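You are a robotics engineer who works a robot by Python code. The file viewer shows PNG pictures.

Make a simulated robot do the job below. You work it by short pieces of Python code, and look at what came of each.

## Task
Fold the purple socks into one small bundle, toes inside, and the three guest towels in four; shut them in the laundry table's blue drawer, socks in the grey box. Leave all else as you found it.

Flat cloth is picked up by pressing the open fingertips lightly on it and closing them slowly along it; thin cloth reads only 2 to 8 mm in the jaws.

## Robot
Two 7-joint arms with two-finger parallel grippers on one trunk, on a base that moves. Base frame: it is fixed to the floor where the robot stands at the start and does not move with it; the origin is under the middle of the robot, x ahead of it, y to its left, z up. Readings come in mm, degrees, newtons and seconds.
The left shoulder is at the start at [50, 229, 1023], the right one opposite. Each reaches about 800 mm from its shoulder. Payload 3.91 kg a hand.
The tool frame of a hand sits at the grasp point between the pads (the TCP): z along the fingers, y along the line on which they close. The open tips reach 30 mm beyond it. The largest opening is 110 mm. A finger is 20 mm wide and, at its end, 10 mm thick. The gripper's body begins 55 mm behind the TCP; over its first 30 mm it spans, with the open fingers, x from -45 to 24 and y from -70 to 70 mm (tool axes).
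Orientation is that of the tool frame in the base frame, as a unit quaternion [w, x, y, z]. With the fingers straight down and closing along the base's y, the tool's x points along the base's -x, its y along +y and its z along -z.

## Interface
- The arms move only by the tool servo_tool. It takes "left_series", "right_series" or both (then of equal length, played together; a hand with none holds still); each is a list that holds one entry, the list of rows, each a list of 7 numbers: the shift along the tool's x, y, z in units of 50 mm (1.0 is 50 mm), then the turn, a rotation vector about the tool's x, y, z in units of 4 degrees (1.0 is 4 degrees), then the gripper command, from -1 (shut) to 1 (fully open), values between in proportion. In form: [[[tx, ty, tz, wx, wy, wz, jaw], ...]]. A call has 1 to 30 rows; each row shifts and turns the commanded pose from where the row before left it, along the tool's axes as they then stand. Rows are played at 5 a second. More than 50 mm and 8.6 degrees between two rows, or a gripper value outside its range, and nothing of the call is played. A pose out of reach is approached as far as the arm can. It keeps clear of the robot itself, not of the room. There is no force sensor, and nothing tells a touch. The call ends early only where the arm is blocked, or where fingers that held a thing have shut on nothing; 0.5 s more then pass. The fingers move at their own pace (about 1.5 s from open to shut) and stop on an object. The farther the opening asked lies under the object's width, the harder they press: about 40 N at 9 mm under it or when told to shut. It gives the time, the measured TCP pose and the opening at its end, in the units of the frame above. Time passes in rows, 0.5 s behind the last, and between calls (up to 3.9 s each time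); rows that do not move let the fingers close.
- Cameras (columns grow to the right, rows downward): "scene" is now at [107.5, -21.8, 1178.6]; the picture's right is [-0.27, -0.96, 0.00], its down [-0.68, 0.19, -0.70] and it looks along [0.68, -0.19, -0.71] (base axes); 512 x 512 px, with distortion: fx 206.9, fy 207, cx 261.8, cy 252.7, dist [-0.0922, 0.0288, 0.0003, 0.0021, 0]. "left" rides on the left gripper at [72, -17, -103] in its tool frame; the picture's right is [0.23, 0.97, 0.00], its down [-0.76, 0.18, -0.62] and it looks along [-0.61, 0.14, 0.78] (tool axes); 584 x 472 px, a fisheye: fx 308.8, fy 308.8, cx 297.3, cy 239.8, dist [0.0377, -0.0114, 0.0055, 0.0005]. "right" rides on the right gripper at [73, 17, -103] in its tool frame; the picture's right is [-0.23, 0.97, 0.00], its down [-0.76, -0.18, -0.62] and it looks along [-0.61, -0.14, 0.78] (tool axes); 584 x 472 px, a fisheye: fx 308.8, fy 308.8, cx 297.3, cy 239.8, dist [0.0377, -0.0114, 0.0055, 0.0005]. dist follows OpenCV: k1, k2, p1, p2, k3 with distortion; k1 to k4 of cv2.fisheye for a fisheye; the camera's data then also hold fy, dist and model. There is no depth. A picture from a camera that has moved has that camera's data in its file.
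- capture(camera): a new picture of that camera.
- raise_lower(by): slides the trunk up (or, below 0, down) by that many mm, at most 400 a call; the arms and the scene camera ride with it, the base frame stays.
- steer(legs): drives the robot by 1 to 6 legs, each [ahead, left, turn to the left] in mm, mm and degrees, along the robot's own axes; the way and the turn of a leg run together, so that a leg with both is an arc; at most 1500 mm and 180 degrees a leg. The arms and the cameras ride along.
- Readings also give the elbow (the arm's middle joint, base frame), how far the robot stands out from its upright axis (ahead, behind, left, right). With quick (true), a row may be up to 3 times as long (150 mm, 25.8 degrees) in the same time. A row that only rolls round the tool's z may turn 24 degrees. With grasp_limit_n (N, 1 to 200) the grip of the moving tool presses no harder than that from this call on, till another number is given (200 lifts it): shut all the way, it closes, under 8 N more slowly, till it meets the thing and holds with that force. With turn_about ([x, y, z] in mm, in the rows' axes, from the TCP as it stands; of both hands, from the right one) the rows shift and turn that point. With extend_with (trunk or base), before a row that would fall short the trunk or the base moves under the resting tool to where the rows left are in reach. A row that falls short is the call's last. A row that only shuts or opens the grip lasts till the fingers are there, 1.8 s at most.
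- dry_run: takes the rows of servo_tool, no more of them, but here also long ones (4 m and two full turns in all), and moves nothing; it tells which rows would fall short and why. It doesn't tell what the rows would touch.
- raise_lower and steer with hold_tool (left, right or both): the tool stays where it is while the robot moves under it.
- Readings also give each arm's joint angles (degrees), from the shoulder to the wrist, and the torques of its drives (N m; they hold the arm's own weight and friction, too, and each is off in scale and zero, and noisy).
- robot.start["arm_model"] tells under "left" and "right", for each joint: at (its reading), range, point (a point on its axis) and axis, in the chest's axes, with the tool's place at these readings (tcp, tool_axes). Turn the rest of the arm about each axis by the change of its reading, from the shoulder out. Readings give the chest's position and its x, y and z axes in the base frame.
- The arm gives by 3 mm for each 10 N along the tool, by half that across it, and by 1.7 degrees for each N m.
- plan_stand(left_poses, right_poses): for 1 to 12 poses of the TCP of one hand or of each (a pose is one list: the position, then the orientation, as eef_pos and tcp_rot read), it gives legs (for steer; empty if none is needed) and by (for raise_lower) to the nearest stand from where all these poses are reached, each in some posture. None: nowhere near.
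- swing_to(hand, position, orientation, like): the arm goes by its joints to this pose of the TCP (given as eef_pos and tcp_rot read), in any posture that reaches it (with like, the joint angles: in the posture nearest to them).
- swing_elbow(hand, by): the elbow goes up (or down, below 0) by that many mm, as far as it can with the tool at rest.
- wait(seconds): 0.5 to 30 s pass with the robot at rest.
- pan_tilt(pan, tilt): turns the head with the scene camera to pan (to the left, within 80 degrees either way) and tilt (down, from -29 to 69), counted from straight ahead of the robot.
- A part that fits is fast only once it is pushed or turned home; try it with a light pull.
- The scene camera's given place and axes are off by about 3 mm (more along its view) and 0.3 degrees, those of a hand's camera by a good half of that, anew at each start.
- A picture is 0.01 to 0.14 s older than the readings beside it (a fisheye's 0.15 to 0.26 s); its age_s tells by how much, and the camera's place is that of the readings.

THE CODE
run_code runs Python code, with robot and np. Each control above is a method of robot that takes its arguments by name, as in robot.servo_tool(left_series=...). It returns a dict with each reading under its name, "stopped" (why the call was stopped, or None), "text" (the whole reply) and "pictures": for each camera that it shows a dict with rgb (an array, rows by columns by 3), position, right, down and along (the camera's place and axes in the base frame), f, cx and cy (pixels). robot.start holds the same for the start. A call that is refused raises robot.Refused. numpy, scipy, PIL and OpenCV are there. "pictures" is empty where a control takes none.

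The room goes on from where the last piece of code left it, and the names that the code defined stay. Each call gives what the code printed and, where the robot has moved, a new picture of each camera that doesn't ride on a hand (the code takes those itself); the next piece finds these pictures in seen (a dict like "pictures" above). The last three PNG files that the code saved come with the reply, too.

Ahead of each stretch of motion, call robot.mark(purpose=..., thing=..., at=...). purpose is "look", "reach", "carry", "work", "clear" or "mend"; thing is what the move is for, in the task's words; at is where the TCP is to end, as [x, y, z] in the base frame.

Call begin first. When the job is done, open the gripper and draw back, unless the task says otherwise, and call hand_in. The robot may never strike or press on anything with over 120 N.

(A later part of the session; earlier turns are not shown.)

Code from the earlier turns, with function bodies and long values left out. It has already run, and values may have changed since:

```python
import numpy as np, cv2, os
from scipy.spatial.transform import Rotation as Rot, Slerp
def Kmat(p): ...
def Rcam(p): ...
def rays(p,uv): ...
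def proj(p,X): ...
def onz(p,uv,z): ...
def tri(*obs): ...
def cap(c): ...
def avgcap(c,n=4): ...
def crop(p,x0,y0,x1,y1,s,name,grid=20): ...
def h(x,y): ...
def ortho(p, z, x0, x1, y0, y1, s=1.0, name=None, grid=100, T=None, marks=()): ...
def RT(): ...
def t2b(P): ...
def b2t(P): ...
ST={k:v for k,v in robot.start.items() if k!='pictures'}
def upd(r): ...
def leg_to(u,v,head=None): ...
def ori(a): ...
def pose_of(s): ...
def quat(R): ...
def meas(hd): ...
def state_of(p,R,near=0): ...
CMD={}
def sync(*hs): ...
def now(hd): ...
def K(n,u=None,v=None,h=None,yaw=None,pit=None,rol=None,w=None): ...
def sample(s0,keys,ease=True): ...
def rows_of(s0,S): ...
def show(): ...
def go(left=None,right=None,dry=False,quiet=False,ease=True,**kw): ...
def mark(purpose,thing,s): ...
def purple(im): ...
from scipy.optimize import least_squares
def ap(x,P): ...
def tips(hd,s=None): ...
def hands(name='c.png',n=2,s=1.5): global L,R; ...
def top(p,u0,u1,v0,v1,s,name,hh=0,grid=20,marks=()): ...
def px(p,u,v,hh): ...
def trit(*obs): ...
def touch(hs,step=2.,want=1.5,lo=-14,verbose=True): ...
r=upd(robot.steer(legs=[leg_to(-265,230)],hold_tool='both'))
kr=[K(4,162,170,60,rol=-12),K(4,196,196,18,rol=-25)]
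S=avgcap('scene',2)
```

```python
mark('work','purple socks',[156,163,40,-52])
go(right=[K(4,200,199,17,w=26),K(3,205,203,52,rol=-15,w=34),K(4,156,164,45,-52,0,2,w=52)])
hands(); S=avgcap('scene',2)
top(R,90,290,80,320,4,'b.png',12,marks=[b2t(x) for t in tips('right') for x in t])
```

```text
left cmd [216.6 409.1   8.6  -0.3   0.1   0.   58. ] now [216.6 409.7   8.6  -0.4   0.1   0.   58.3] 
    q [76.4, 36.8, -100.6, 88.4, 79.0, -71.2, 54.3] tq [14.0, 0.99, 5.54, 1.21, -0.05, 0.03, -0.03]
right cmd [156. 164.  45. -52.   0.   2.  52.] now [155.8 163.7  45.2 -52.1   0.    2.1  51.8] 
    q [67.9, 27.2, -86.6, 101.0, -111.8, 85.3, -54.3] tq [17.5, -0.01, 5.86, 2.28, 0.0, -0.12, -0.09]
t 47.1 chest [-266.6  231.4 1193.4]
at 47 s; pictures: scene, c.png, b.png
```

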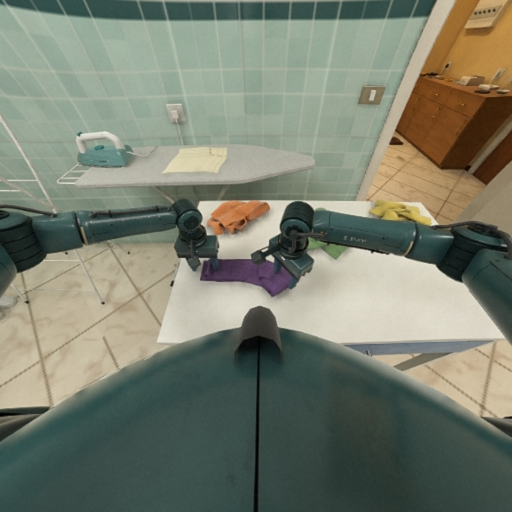

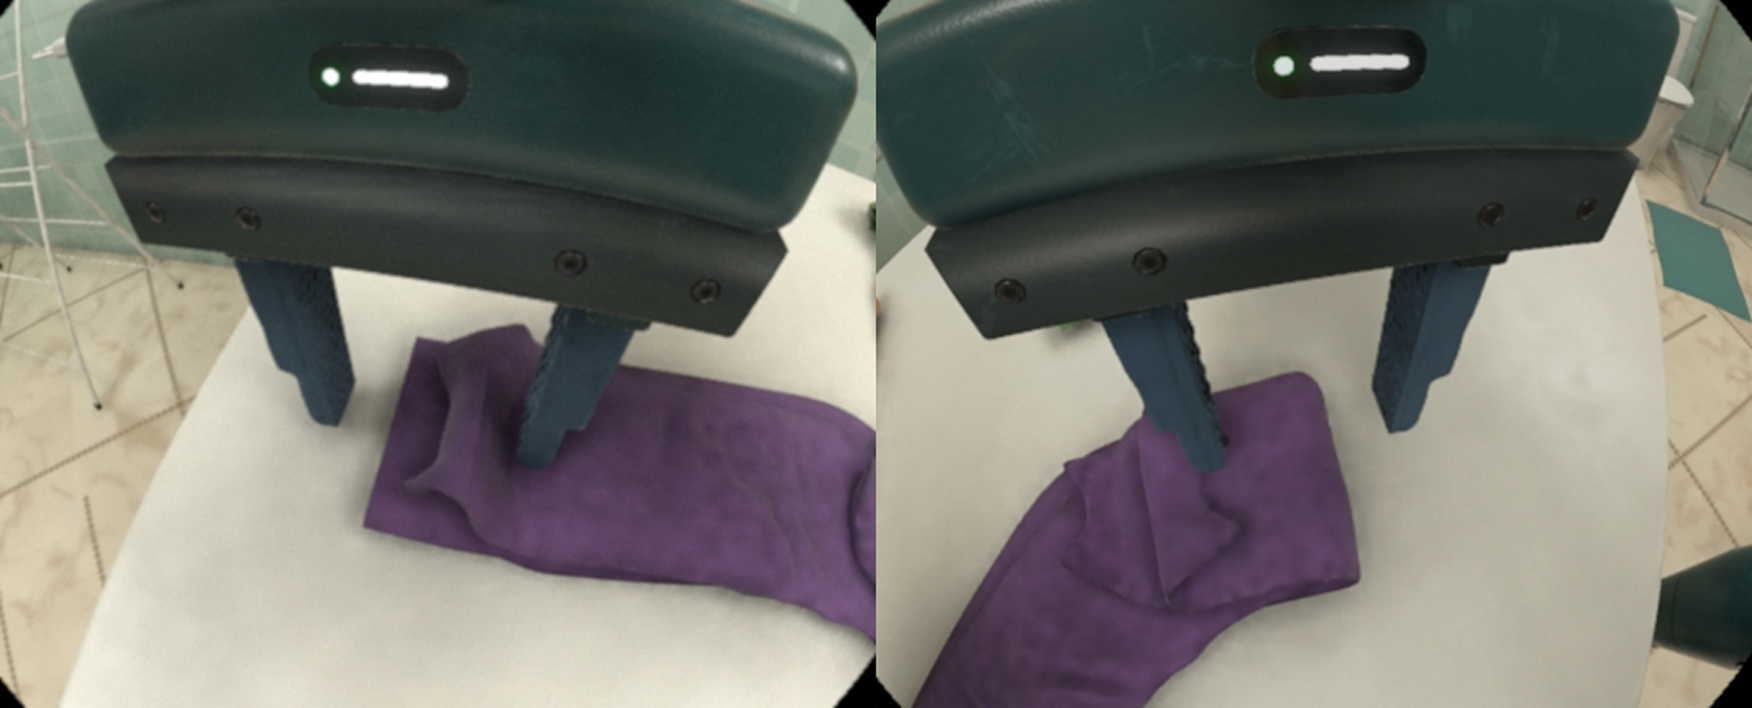

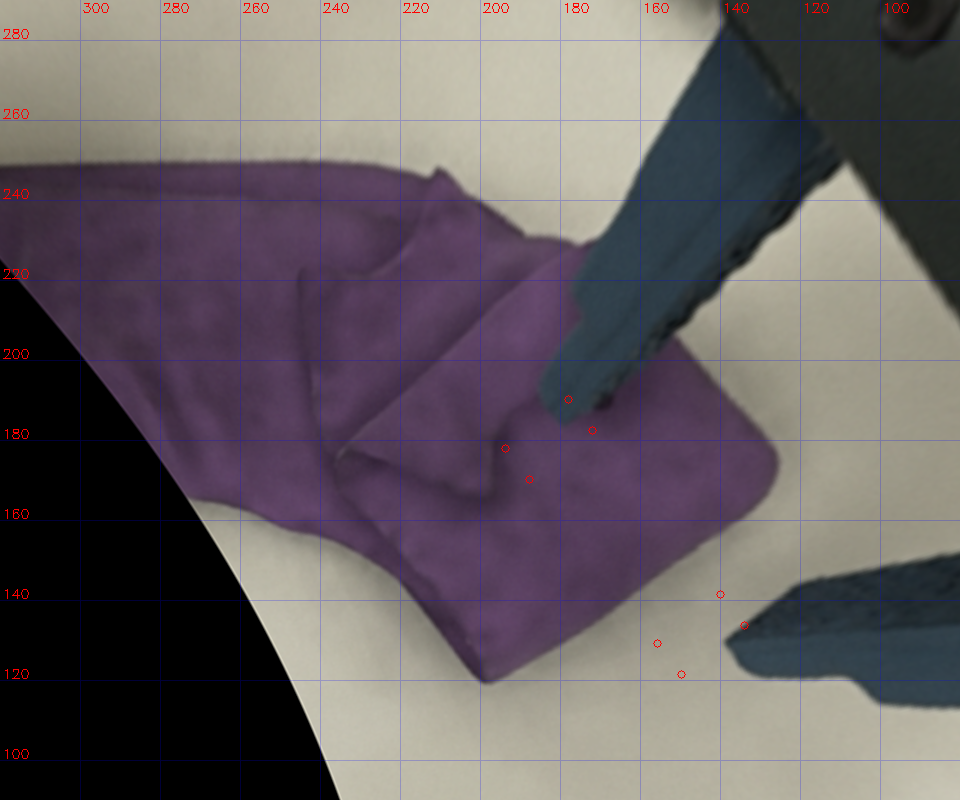

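```python
mark('work','purple socks',[169,177,0,-53])
kr=[K(5,152,164,-1,-53,0,3,w=44),K(8,168,176,-0.5,rol=0,w=0),K(2)]
kl=[K(2),K(3,217,410,-1.5,0,0,-2),K(8,217,382,-1.5,rol=0,w=0),K(2)]
go(left=kl,right=kr,ease=False)
hands()
kl=[K(5,217,384,10,rol=-35),K(7)]
kr=[K(5,190,196,52,-42),K(3,212,238,62,-22),K(4,216,268,26,-6,0,-8)]
go(left=kl,right=kr,dry=True)
```

```text
left cmd [217.  382.   -1.5   0.    0.    0.    0. ] now [216.7 382.9   2.3  -0.1   0.2  -0.1   8.1] 
    q [75.2, 32.7, -100.0, 86.4, 78.0, -71.4, 56.8] tq [11.27, 0.33, 4.2, 0.74, 0.12, 0.37, -0.05]
right cmd [168.  176.   -0.5 -53.    0.    0.    0. ] now [167.3 176.3   4.  -53.2   0.2   0.5   8.1] 
    q [65.1, 22.1, -88.6, 91.4, -113.7, 82.4, -56.5] tq [14.44, -0.73, 3.65, 0.85, -0.23, -0.58, -0.1]
t 50.3 chest [-267.9  231.  1193.3]
left rows 12 max step 5.5 mm 9.5 deg
Traceback (most recent call last):
  File "code21", line 9, in <module>
    go(left=kl,right=kr,dry=True)
    ~~^^^^^^^^^^^^^^^^^^^^^^^^^^^
  File "code7", line 53, in go
    assert a<=50*lim and b<=8.6*lim,(hd,a,b)
           ^^^^^^^^^^^^^^^^^^^^^^^^
AssertionError: ('left', np.float64(5.53647300681564), np.float64(9.519999999999996))
at 50 s; pictures: scene, c.png
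```

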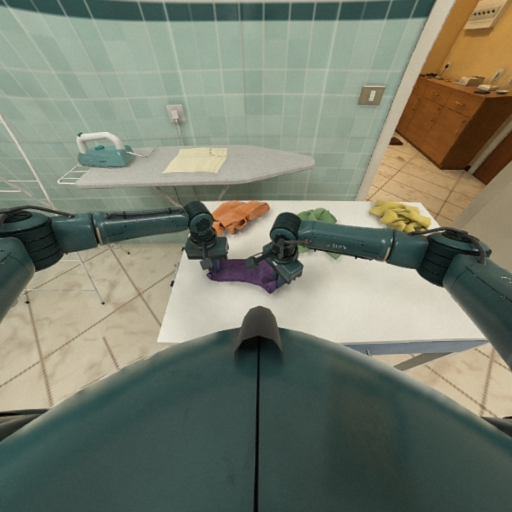

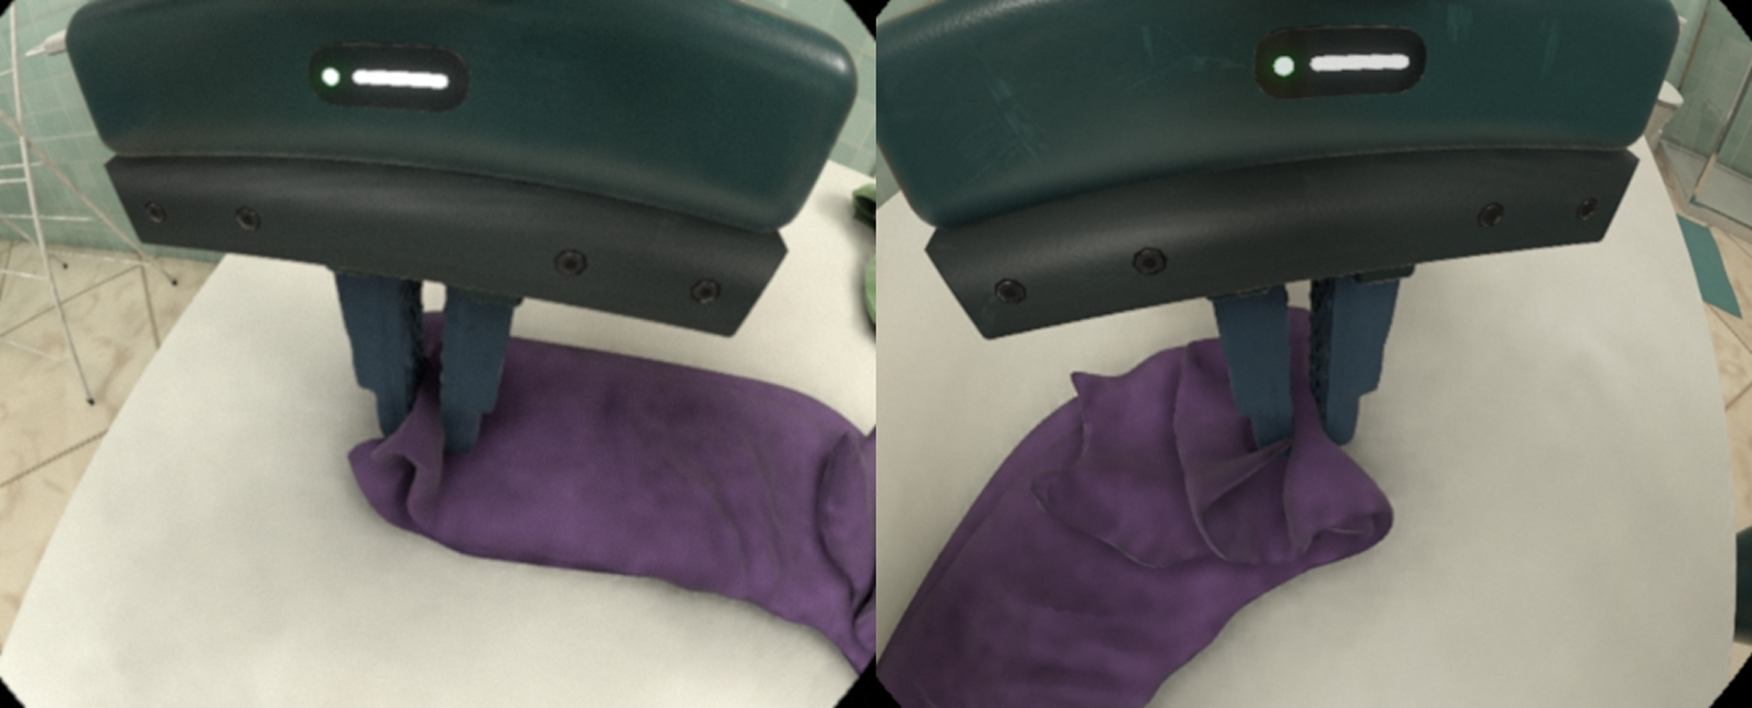

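```python
kl=[K(7,217,383,11,rol=-35),K(6)]
kr=[K(5,188,192,48,-43),K(4,210,230,62,-24),K(4,214,260,26,-8,0,-8)]
r=go(left=kl,right=kr,dry=True)
if 'every row' in r['text']:
    mark('work','purple socks',[214,260,26,-8])
    go(left=kl,right=kr)
    hands(); S=avgcap('scene',2); crop(S,160,170,340,320,6,'a.png')
```

```text
left rows 13 max step 4.0 mm 6.8 deg
right rows 13 max step 15.2 mm 5.4 deg
every row is in reach
left cmd [217. 383.  11.   0.   0. -35.   0.] now [216.9 383.4  11.3   0.    0.1 -34.8   7.8] 
    q [62.3, 47.3, -85.8, 84.2, 105.9, -53.4, 23.3] tq [12.39, 2.59, 5.9, 1.54, 0.49, 0.26, -0.13]
right cmd [214. 260.  26.  -8.   0.  -8.   0.] now [214.  259.7  26.2  -8.1  -0.1  -8.1   8.1] 
    q [73.0, -1.8, -93.1, 61.9, -106.2, 87.6, -106.3] tq [19.81, -2.3, 4.84, 1.37, -0.11, -0.11, -0.12]
t 53.3 chest [-266.7  231.5 1192.9]
at 54 s; pictures: scene, c.png, a.png
```

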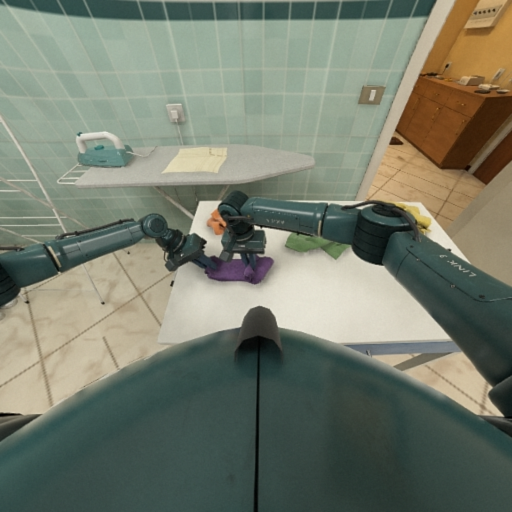

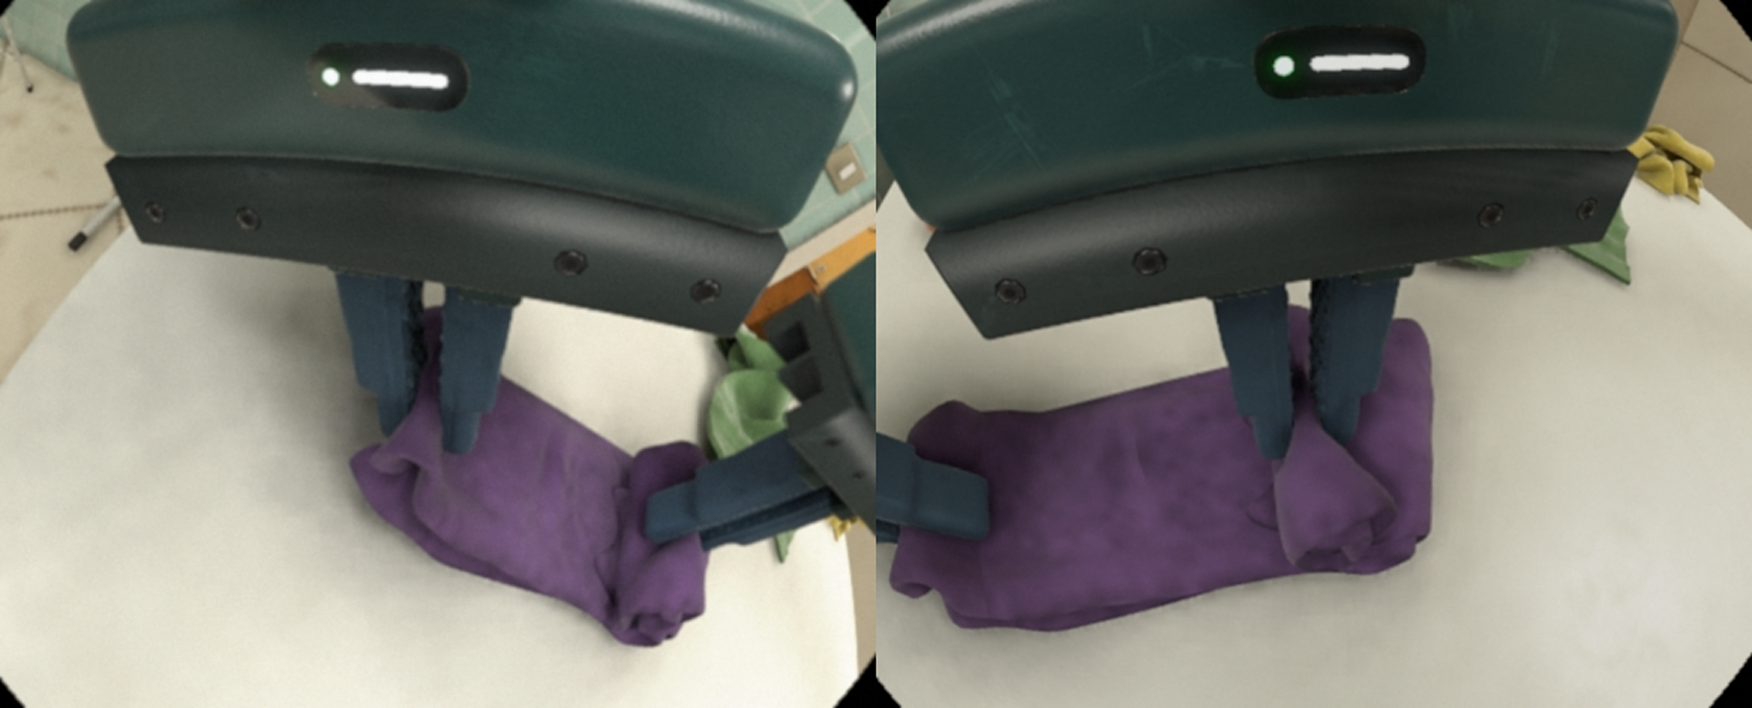

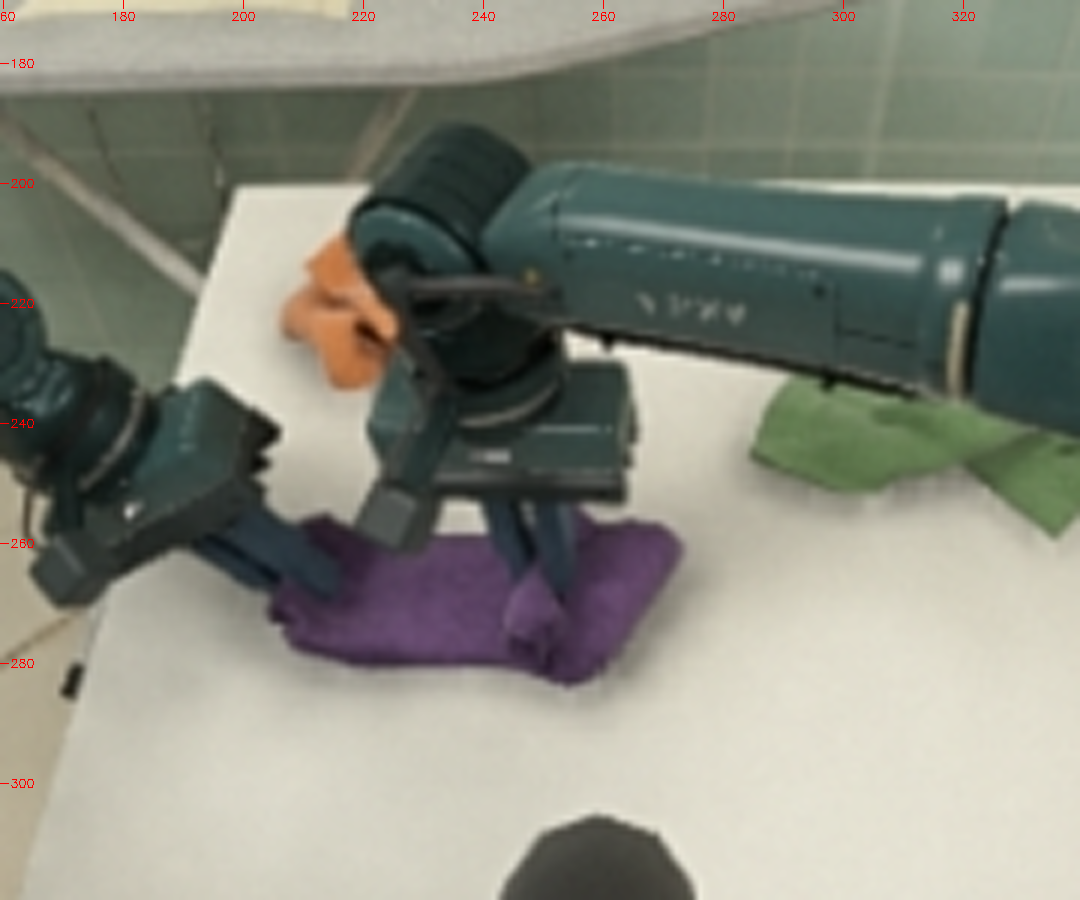

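```python
kr=[K(4,215,274,25,-6,0,0,w=32),K(3,215,286,36,rol=8),K(3,215,262,95,rol=8),K(6,235,40,170,-10,0,0,w=50)]
r=go(right=kr,dry=True)
if 'every row' in r['text']:
    mark('clear','purple socks',[235,40,170,-10])
    go(right=kr)
    hands(); S=avgcap('scene',2); top(S,100,350,120,450,3,'a.png',15)
```

```text
right rows 16 max step 48.7 mm 3.3 deg
every row is in reach
left cmd [217. 383.  11.   0.   0. -35.   0.] now [216.8 383.4  11.2   0.    0.1 -34.8   7.8] 
    q [62.2, 47.2, -85.8, 84.1, 105.9, -53.4, 23.2] tq [13.29, 2.74, 5.76, 1.8, 0.39, 0.28, -0.05]
right cmd [235.  40. 170. -10.   0.   0.  50.] now [235.4  39.2 170.7  -9.9  -0.    0.2  49.6] 
    q [82.5, 39.6, -80.0, 91.5, -95.6, 95.2, -119.1] tq [20.12, -0.07, 5.95, 0.06, -0.11, -0.06, -0.05]
t 57.2 chest [-266.6  231.3 1193.7]
at 57 s; pictures: scene, c.png, a.png
```

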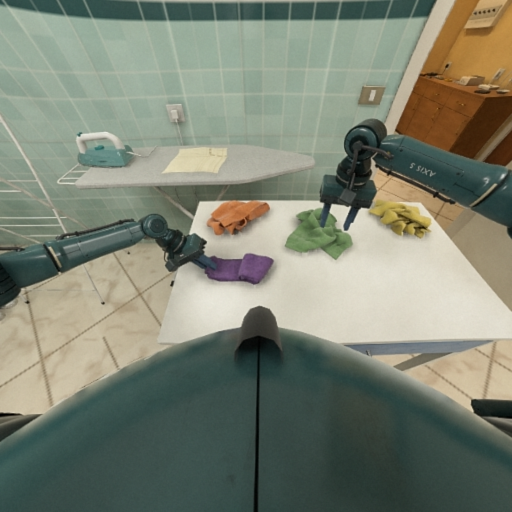

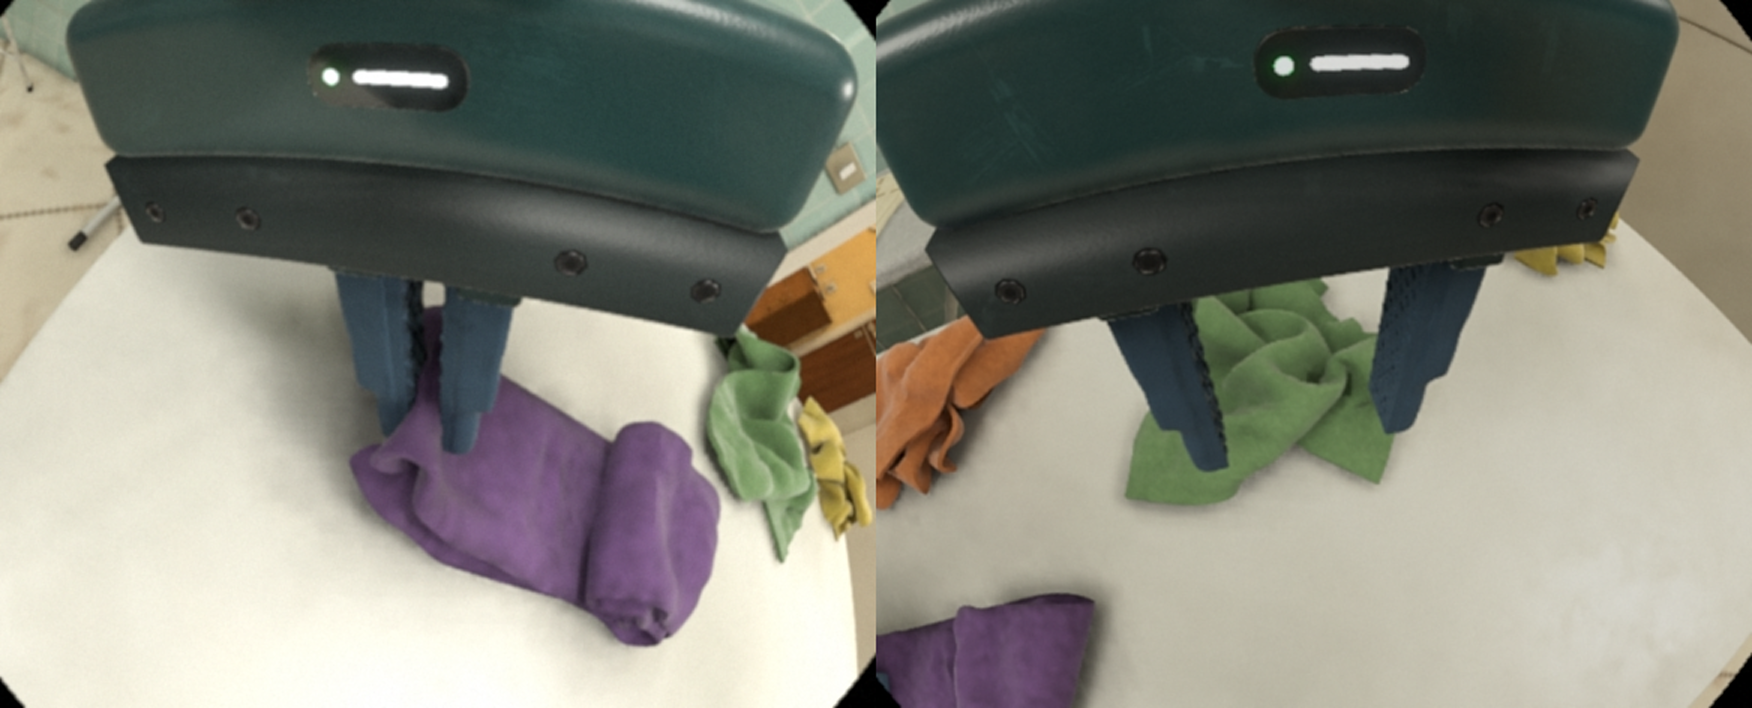

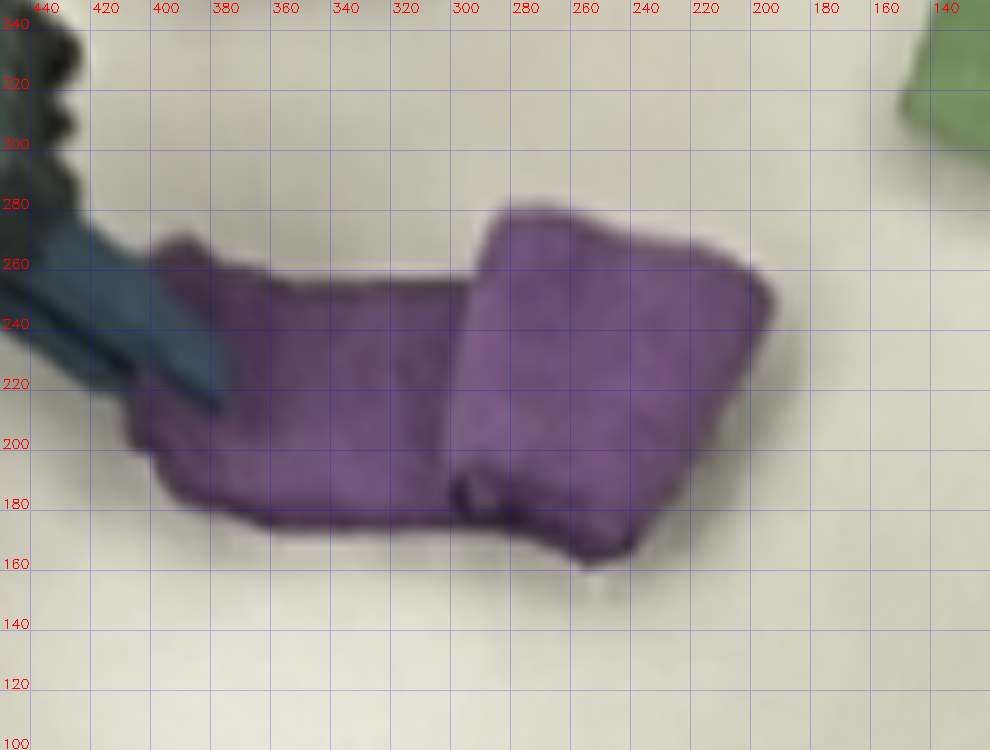

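```python
kl=[K(4,218,350,58,0,0,-13),K(4,220,295,82,0,0,12),K(4,222,243,42,-3,0,34)]
r=go(left=kl,dry=True)
if 'every row' in r['text']:
    mark('work','purple socks',[222,243,42,-3,0,34])
    go(left=kl)
    hands(); S=avgcap('scene',2); top(S,100,350,120,450,3,'a.png',25)
```

```text
left rows 12 max step 23.1 mm 6.6 deg
every row is in reach
left cmd [222. 243.  42.  -3.   0.  34.   0.] now [221.6 244.1  42.2  -3.1   0.2  33.9   5.3] 
    q [79.2, -14.2, -111.6, 48.4, 78.6, -99.0, 62.7] tq [15.36, -0.28, 3.66, -0.21, -0.34, -0.44, -0.07]
right cmd [235.  40. 170. -10.   0.   0.  50.] now [235.   40.  169.9  -9.8  -0.    0.   49.6] 
    q [82.5, 39.4, -80.1, 91.5, -95.6, 95.2, -118.9] tq [19.29, 0.84, 6.45, 0.44, -0.04, -0.19, -0.11]
t 60.0 chest [-266.6  231.5 1193.2]
at 62 s; pictures: scene, c.png, a.png
```

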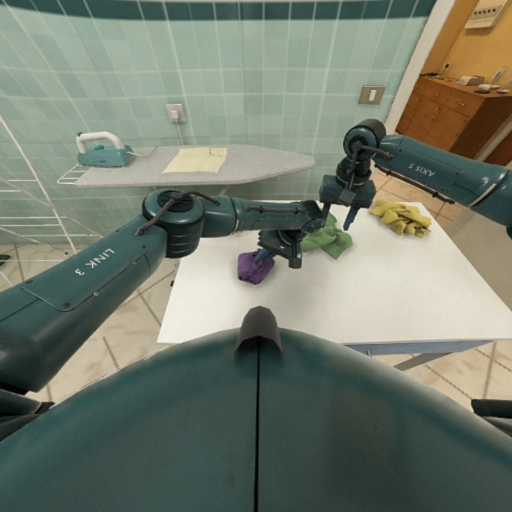

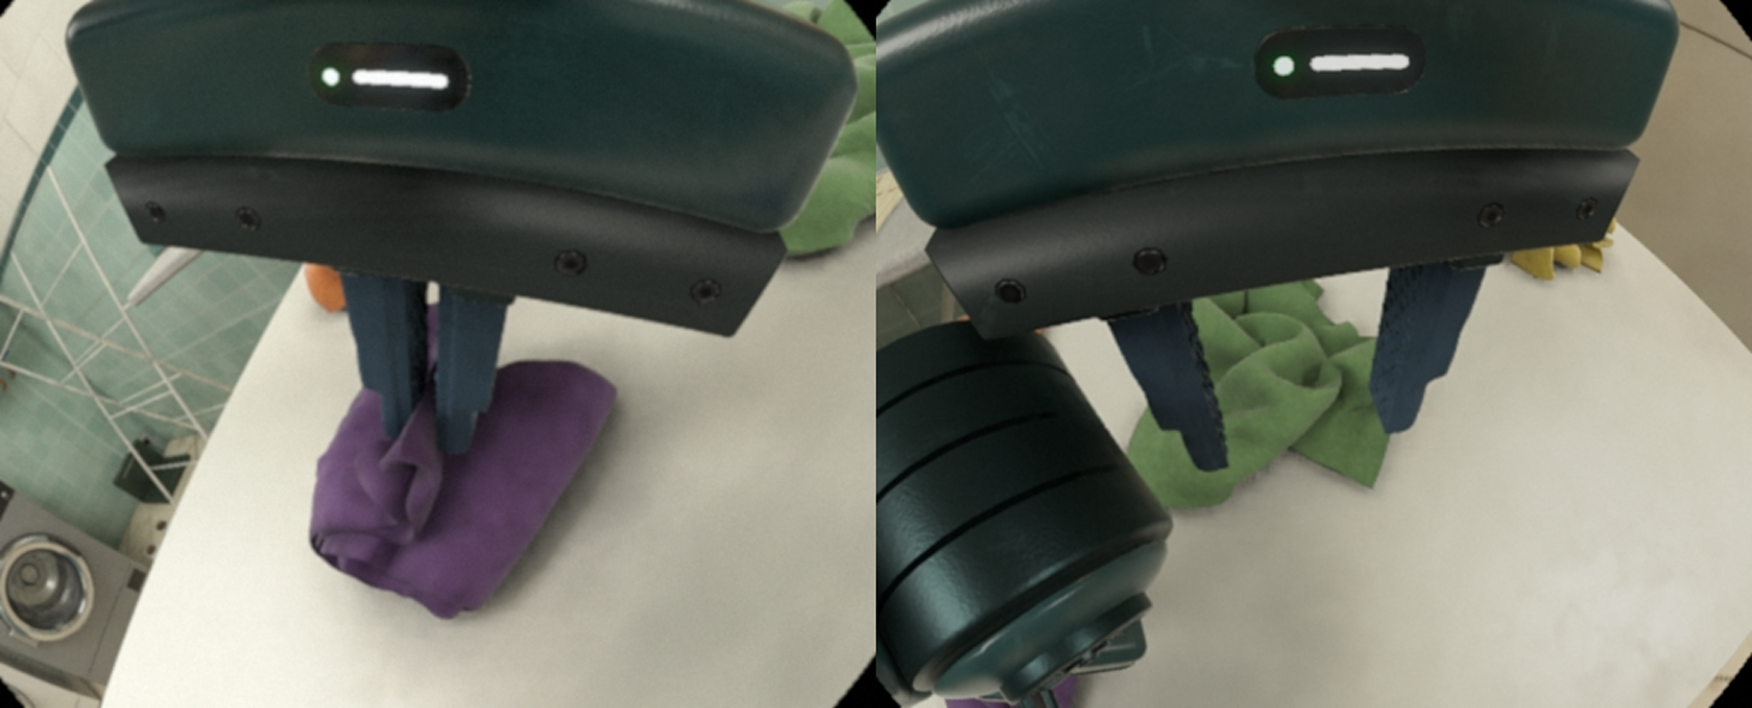

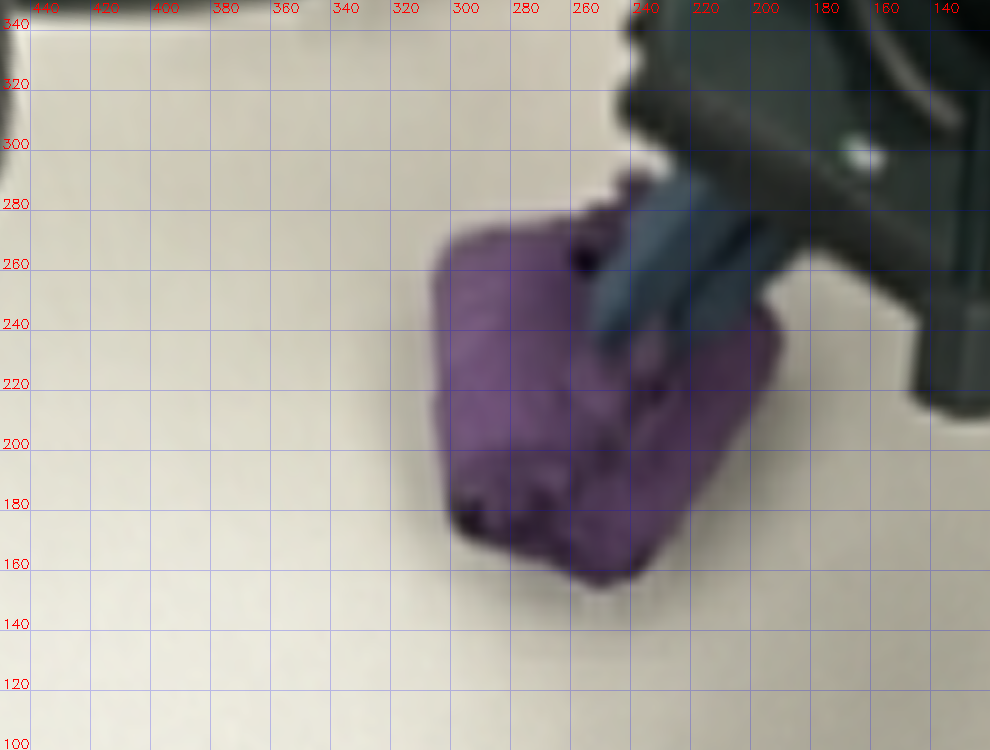

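```python
kl=[K(4,222,230,43,-3,0,24,w=32),K(3,222,210,44,rol=11),K(3,222,225,100,rol=0),K(3,222,256,125,-8,0,0,w=60)]
r=go(left=kl,dry=True)
if 'every row' in r['text']:
    mark('clear','purple socks',[222,256,125,-8])
    go(left=kl)
    hands(); S=avgcap('scene',2); top(L,120,330,140,380,4,'a.png',25); top(R,220,520,-120,200,3,'b.png',10)
```

```text
left rows 13 max step 25.7 mm 4.7 deg
left hand would fall short: row 4, 5, 6, 7, 8, 9, 10, 11, 12, 13 (row 4: the arm would meet the other arm; short by 3.0 mm and 3.0 degrees; another posture of the arm reaches the last pose; with extend_with the robot looks for a place from which the rows are in reach)
at 64 s; pictures: scene
```

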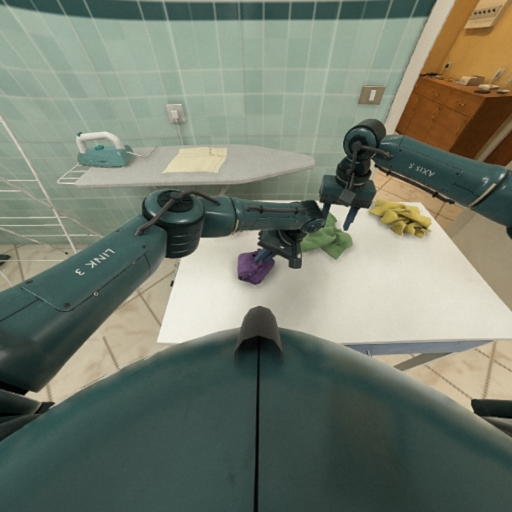

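```python
kr=[K(5,240,-35,165,-12),K(8)]
r=go(left=kl,right=kr,dry=True)
if 'every row' in r['text']:
    mark('clear','purple socks',[222,256,125,-8])
    go(left=kl,right=kr)
    hands(); S=avgcap('scene',2); top(L,120,330,140,380,4,'a.png',25); top(R,220,520,-120,200,3,'b.png',10)
```

```text
left rows 13 max step 25.7 mm 4.7 deg
right rows 13 max step 20.5 mm 0.5 deg
every row is in reach
left cmd [222. 256. 125.  -8.   0.   0.  60.] now [221.8 256.4 125.1  -8.1   0.1  -0.1  60.5] 
    q [87.7, 15.8, -95.0, 82.7, 88.4, -84.1, 59.3] tq [14.65, 0.79, 6.45, 0.24, -0.08, -0.04, -0.01]
right cmd [240. -35. 165. -12.   0.   0.  50.] now [239.8 -35.1 164.7 -12.1  -0.2   0.1  49.6] 
    q [81.8, 48.2, -79.2, 90.1, -95.3, 94.7, -126.9] tq [19.42, 0.49, 6.58, 0.57, 0.0, -0.07, -0.1]
t 66.7 chest [-266.7  231.1 1190. ]
at 67 s; pictures: scene, c.png, a.png, b.png
```

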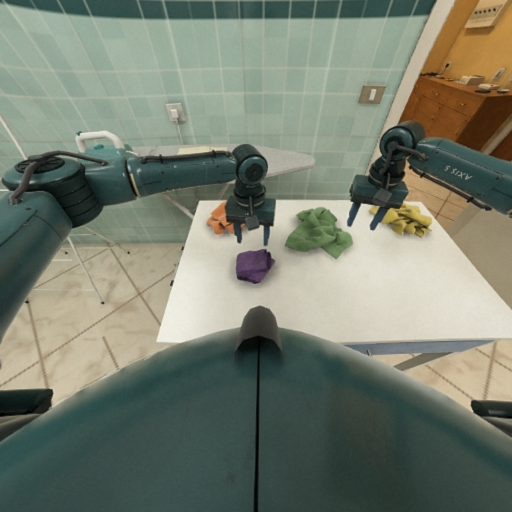

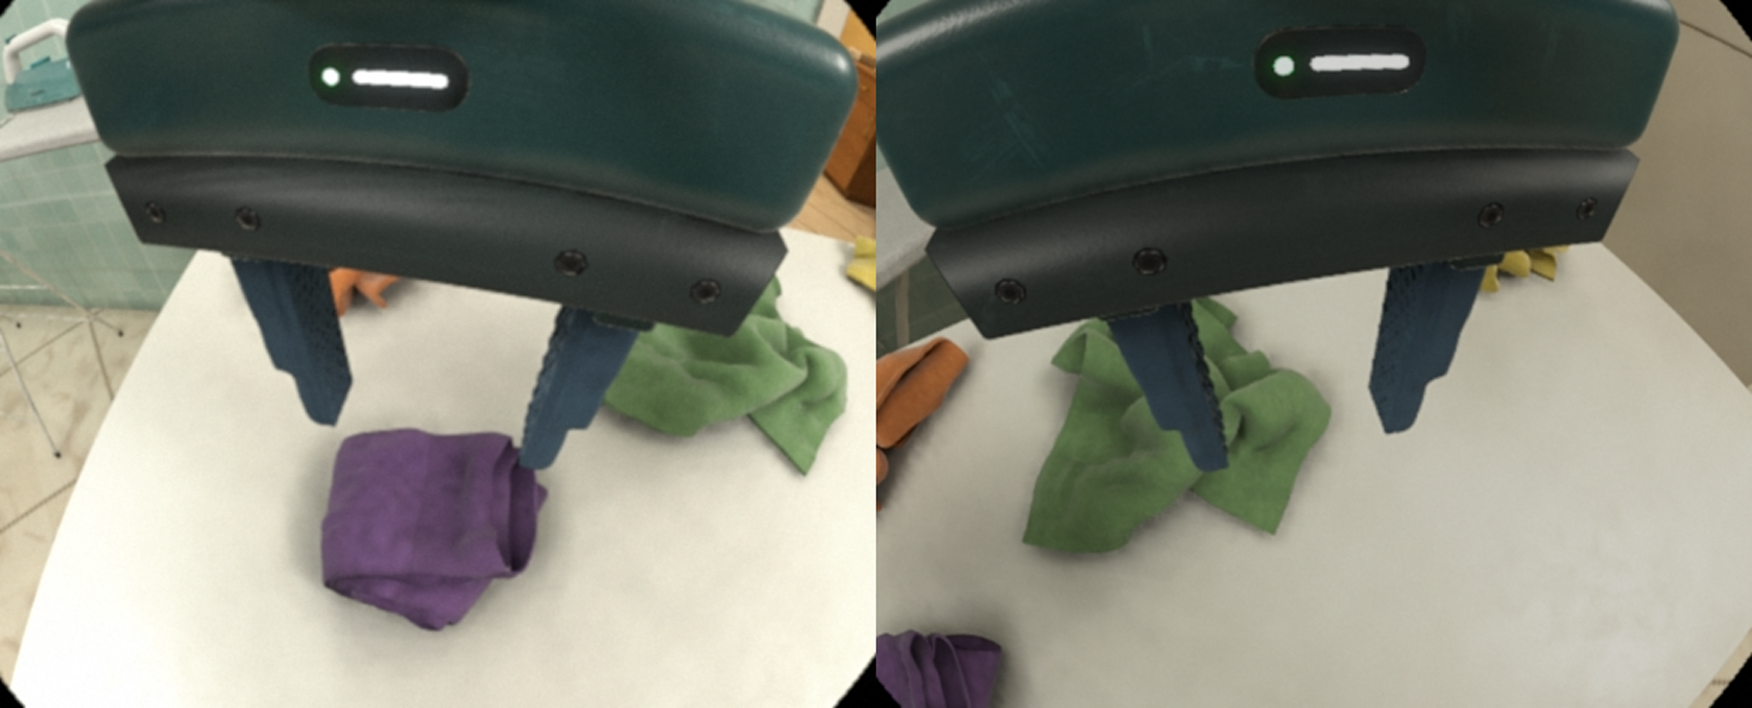

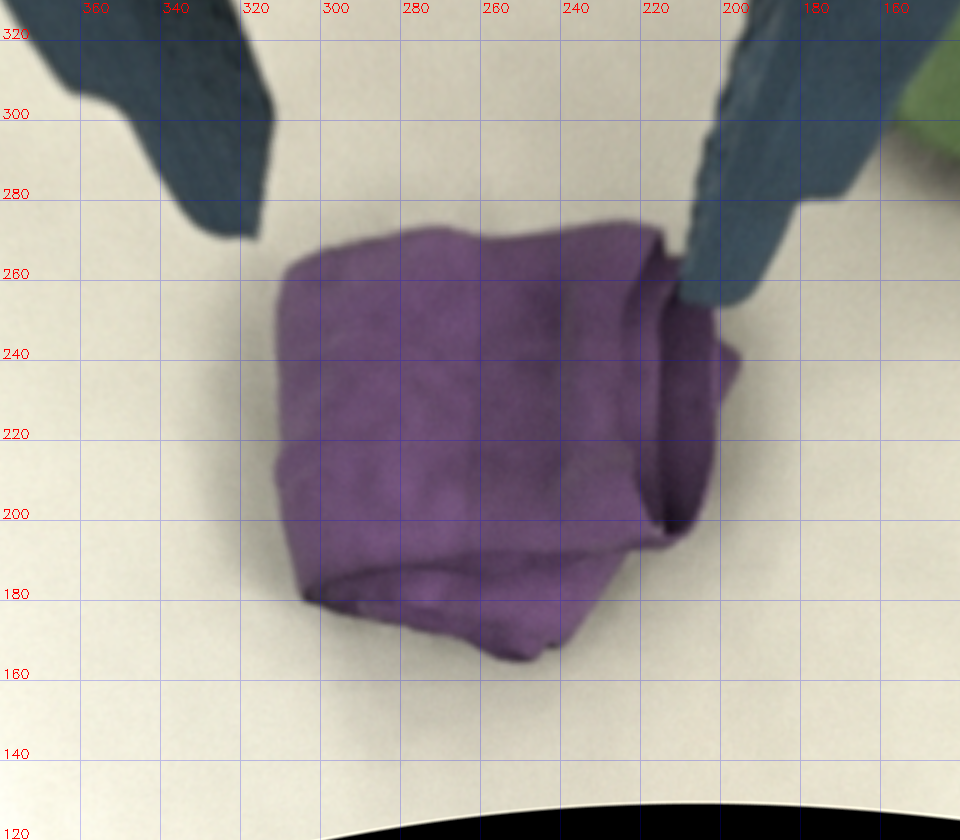

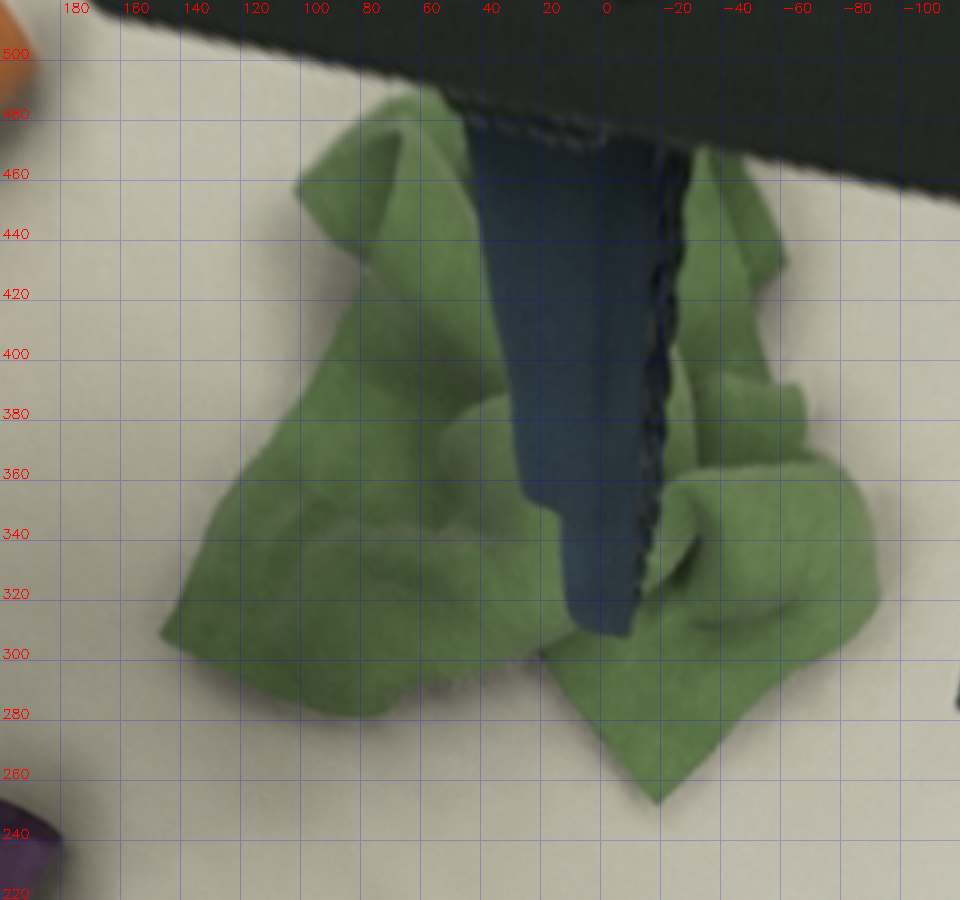

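```python
AM=robot.start['arm_model']
def fk(hd,q,allp=False):
    m=AM[hd]; Rr=np.eye(3); t=np.zeros(3); pts=[]
    for i in range(7):
        a=np.array(m['axis'][i],float); a/=np.linalg.norm(a); p=np.array(m['point'][i],float)
        pts.append(Rr@p+t)
        Ri=Rot.from_rotvec(a*np.radians(q[i]-m['at'][i])).as_matrix()
        t=Rr@(p-Ri@p)+t; Rr=Rr@Ri
    C=np.array(ST['chest axes']).T; c=np.array(ST['chest position'])
    P=C@(Rr@np.array(m['tcp'])+t)+c; Rm=Rot.from_matrix(C@Rr@np.array(m['tool_axes']).T)
    return (P,Rm,[C@x+c for x in pts]) if allp else (P,Rm)
def ik(hd,s,q0):
    p,R=pose_of(s); rg=np.array(AM[hd]['range'])
    def f(q):
        P,Rm=fk(hd,q); return np.r_[P-p,np.degrees((R.inv()*Rm).as_rotvec())*3,(q-q0)*np.array([1,1,1,1,.3,.3,.3])*.01]
    o=least_squares(f,np.clip(q0,rg[:,0]+1,rg[:,1]-1),bounds=(rg[:,0],rg[:,1])); return o.x,np.linalg.norm(o.fun[:6])
print(fk('right',ST['right_joint angles'])[0],ST['right_eef_pos'])
sB=[262,-26,130,44,0,0,42]
q=np.array(ST['right_joint angles']); q[4]+=180;q[5]*=-1;q[6]+=180-56
qq,e=ik('right',sB,q); print(qq,e)
for a in np.linspace(0,1,9): print(b2t(fk('right',np.array(ST['right_joint angles'])*(1-a)+a*qq)[0]))
```

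```text
[ 759.3 -240.4  994.5] [759.5, -240.2, 994.7]
[ 79.4  43.7 -81.1  83.4  82.2 -90.7  -5.1] 0.0003994853948893065
[239.7 -35.4 994.5]
[ 252.6   65.2 1018.9]
[ 281.6  129.1 1084.3]
[ 333.3  136.7 1150.7]
[ 393.    95.7 1176.4]
[ 432.    34.9 1143.5]
[ 423.6  -13.1 1068.7]
[360.8 -31.4 993.7]
[262. -26. 960.]
at 67 s; pictures: none, as the robot has not moved
```

```python
mark('reach','green guest towel',[272,-35,0,44])
p,Rr=pose_of(sB)
try:
    r=upd(robot.swing_to(hand='right',position=p.tolist(),orientation=quat(Rr),like=qq.tolist())); print(r['stopped'])
    CMD['right']=np.array(sB,float); CMD['right'][6]=50; show()
    r=upd(robot.steer(legs=[leg_to(-255,0)],hold_tool='both')); print(r['stopped']); sync(); show()
    hands(); S=avgcap('scene',2); top(R,220,520,-120,200,3,'b.png',5)
except robot.Refused as e: print('refused',e)
```

```text
None
left cmd [222. 256. 125.  -8.   0.   0.  60.] now [221.9 256.7 124.9  -7.9   0.1   0.   60.5] 
    q [87.3, 15.7, -95.1, 82.5, 88.1, -83.8, 59.3] tq [14.94, 0.62, 6.31, 0.41, 0.02, 0.04, -0.06]
right cmd [262. -26. 130.  44.   0.   0.  50.] now [262.  -25.4 129.8  44.2  -0.1  -0.1  49.6] 
    q [76.8, 43.3, -77.8, 83.3, 80.0, -92.0, -5.6] tq [20.15, 1.76, 6.62, 0.61, 0.0, -0.26, -0.13]
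t 72.4 chest [-266.9  231.1 1193.8]
None
left cmd [222.  256.6 124.7  -7.8   0.   -0.1  60. ] now [222.  256.6 124.7  -7.8   0.   -0.1  60.5] 
    q [86.8, 51.6, -94.4, 97.5, 87.2, -83.3, 38.5] tq [12.53, 1.19, 6.24, 0.15, -0.01, 0.03, -0.1]
right cmd [261.9 -25.7 129.7  43.8  -0.   -0.1  50. ] now [261.9 -25.7 129.7  43.8  -0.   -0.1  49.6] 
    q [78.2, 11.9, -79.8, 73.3, 76.5, -93.9, 16.0] tq [21.83, -0.51, 5.81, 1.45, -0.06, -0.17, -0.1]
t 77.7 chest [-257.2   -0.4 1193.4]
at 78 s; pictures: scene, c.png, b.png
```

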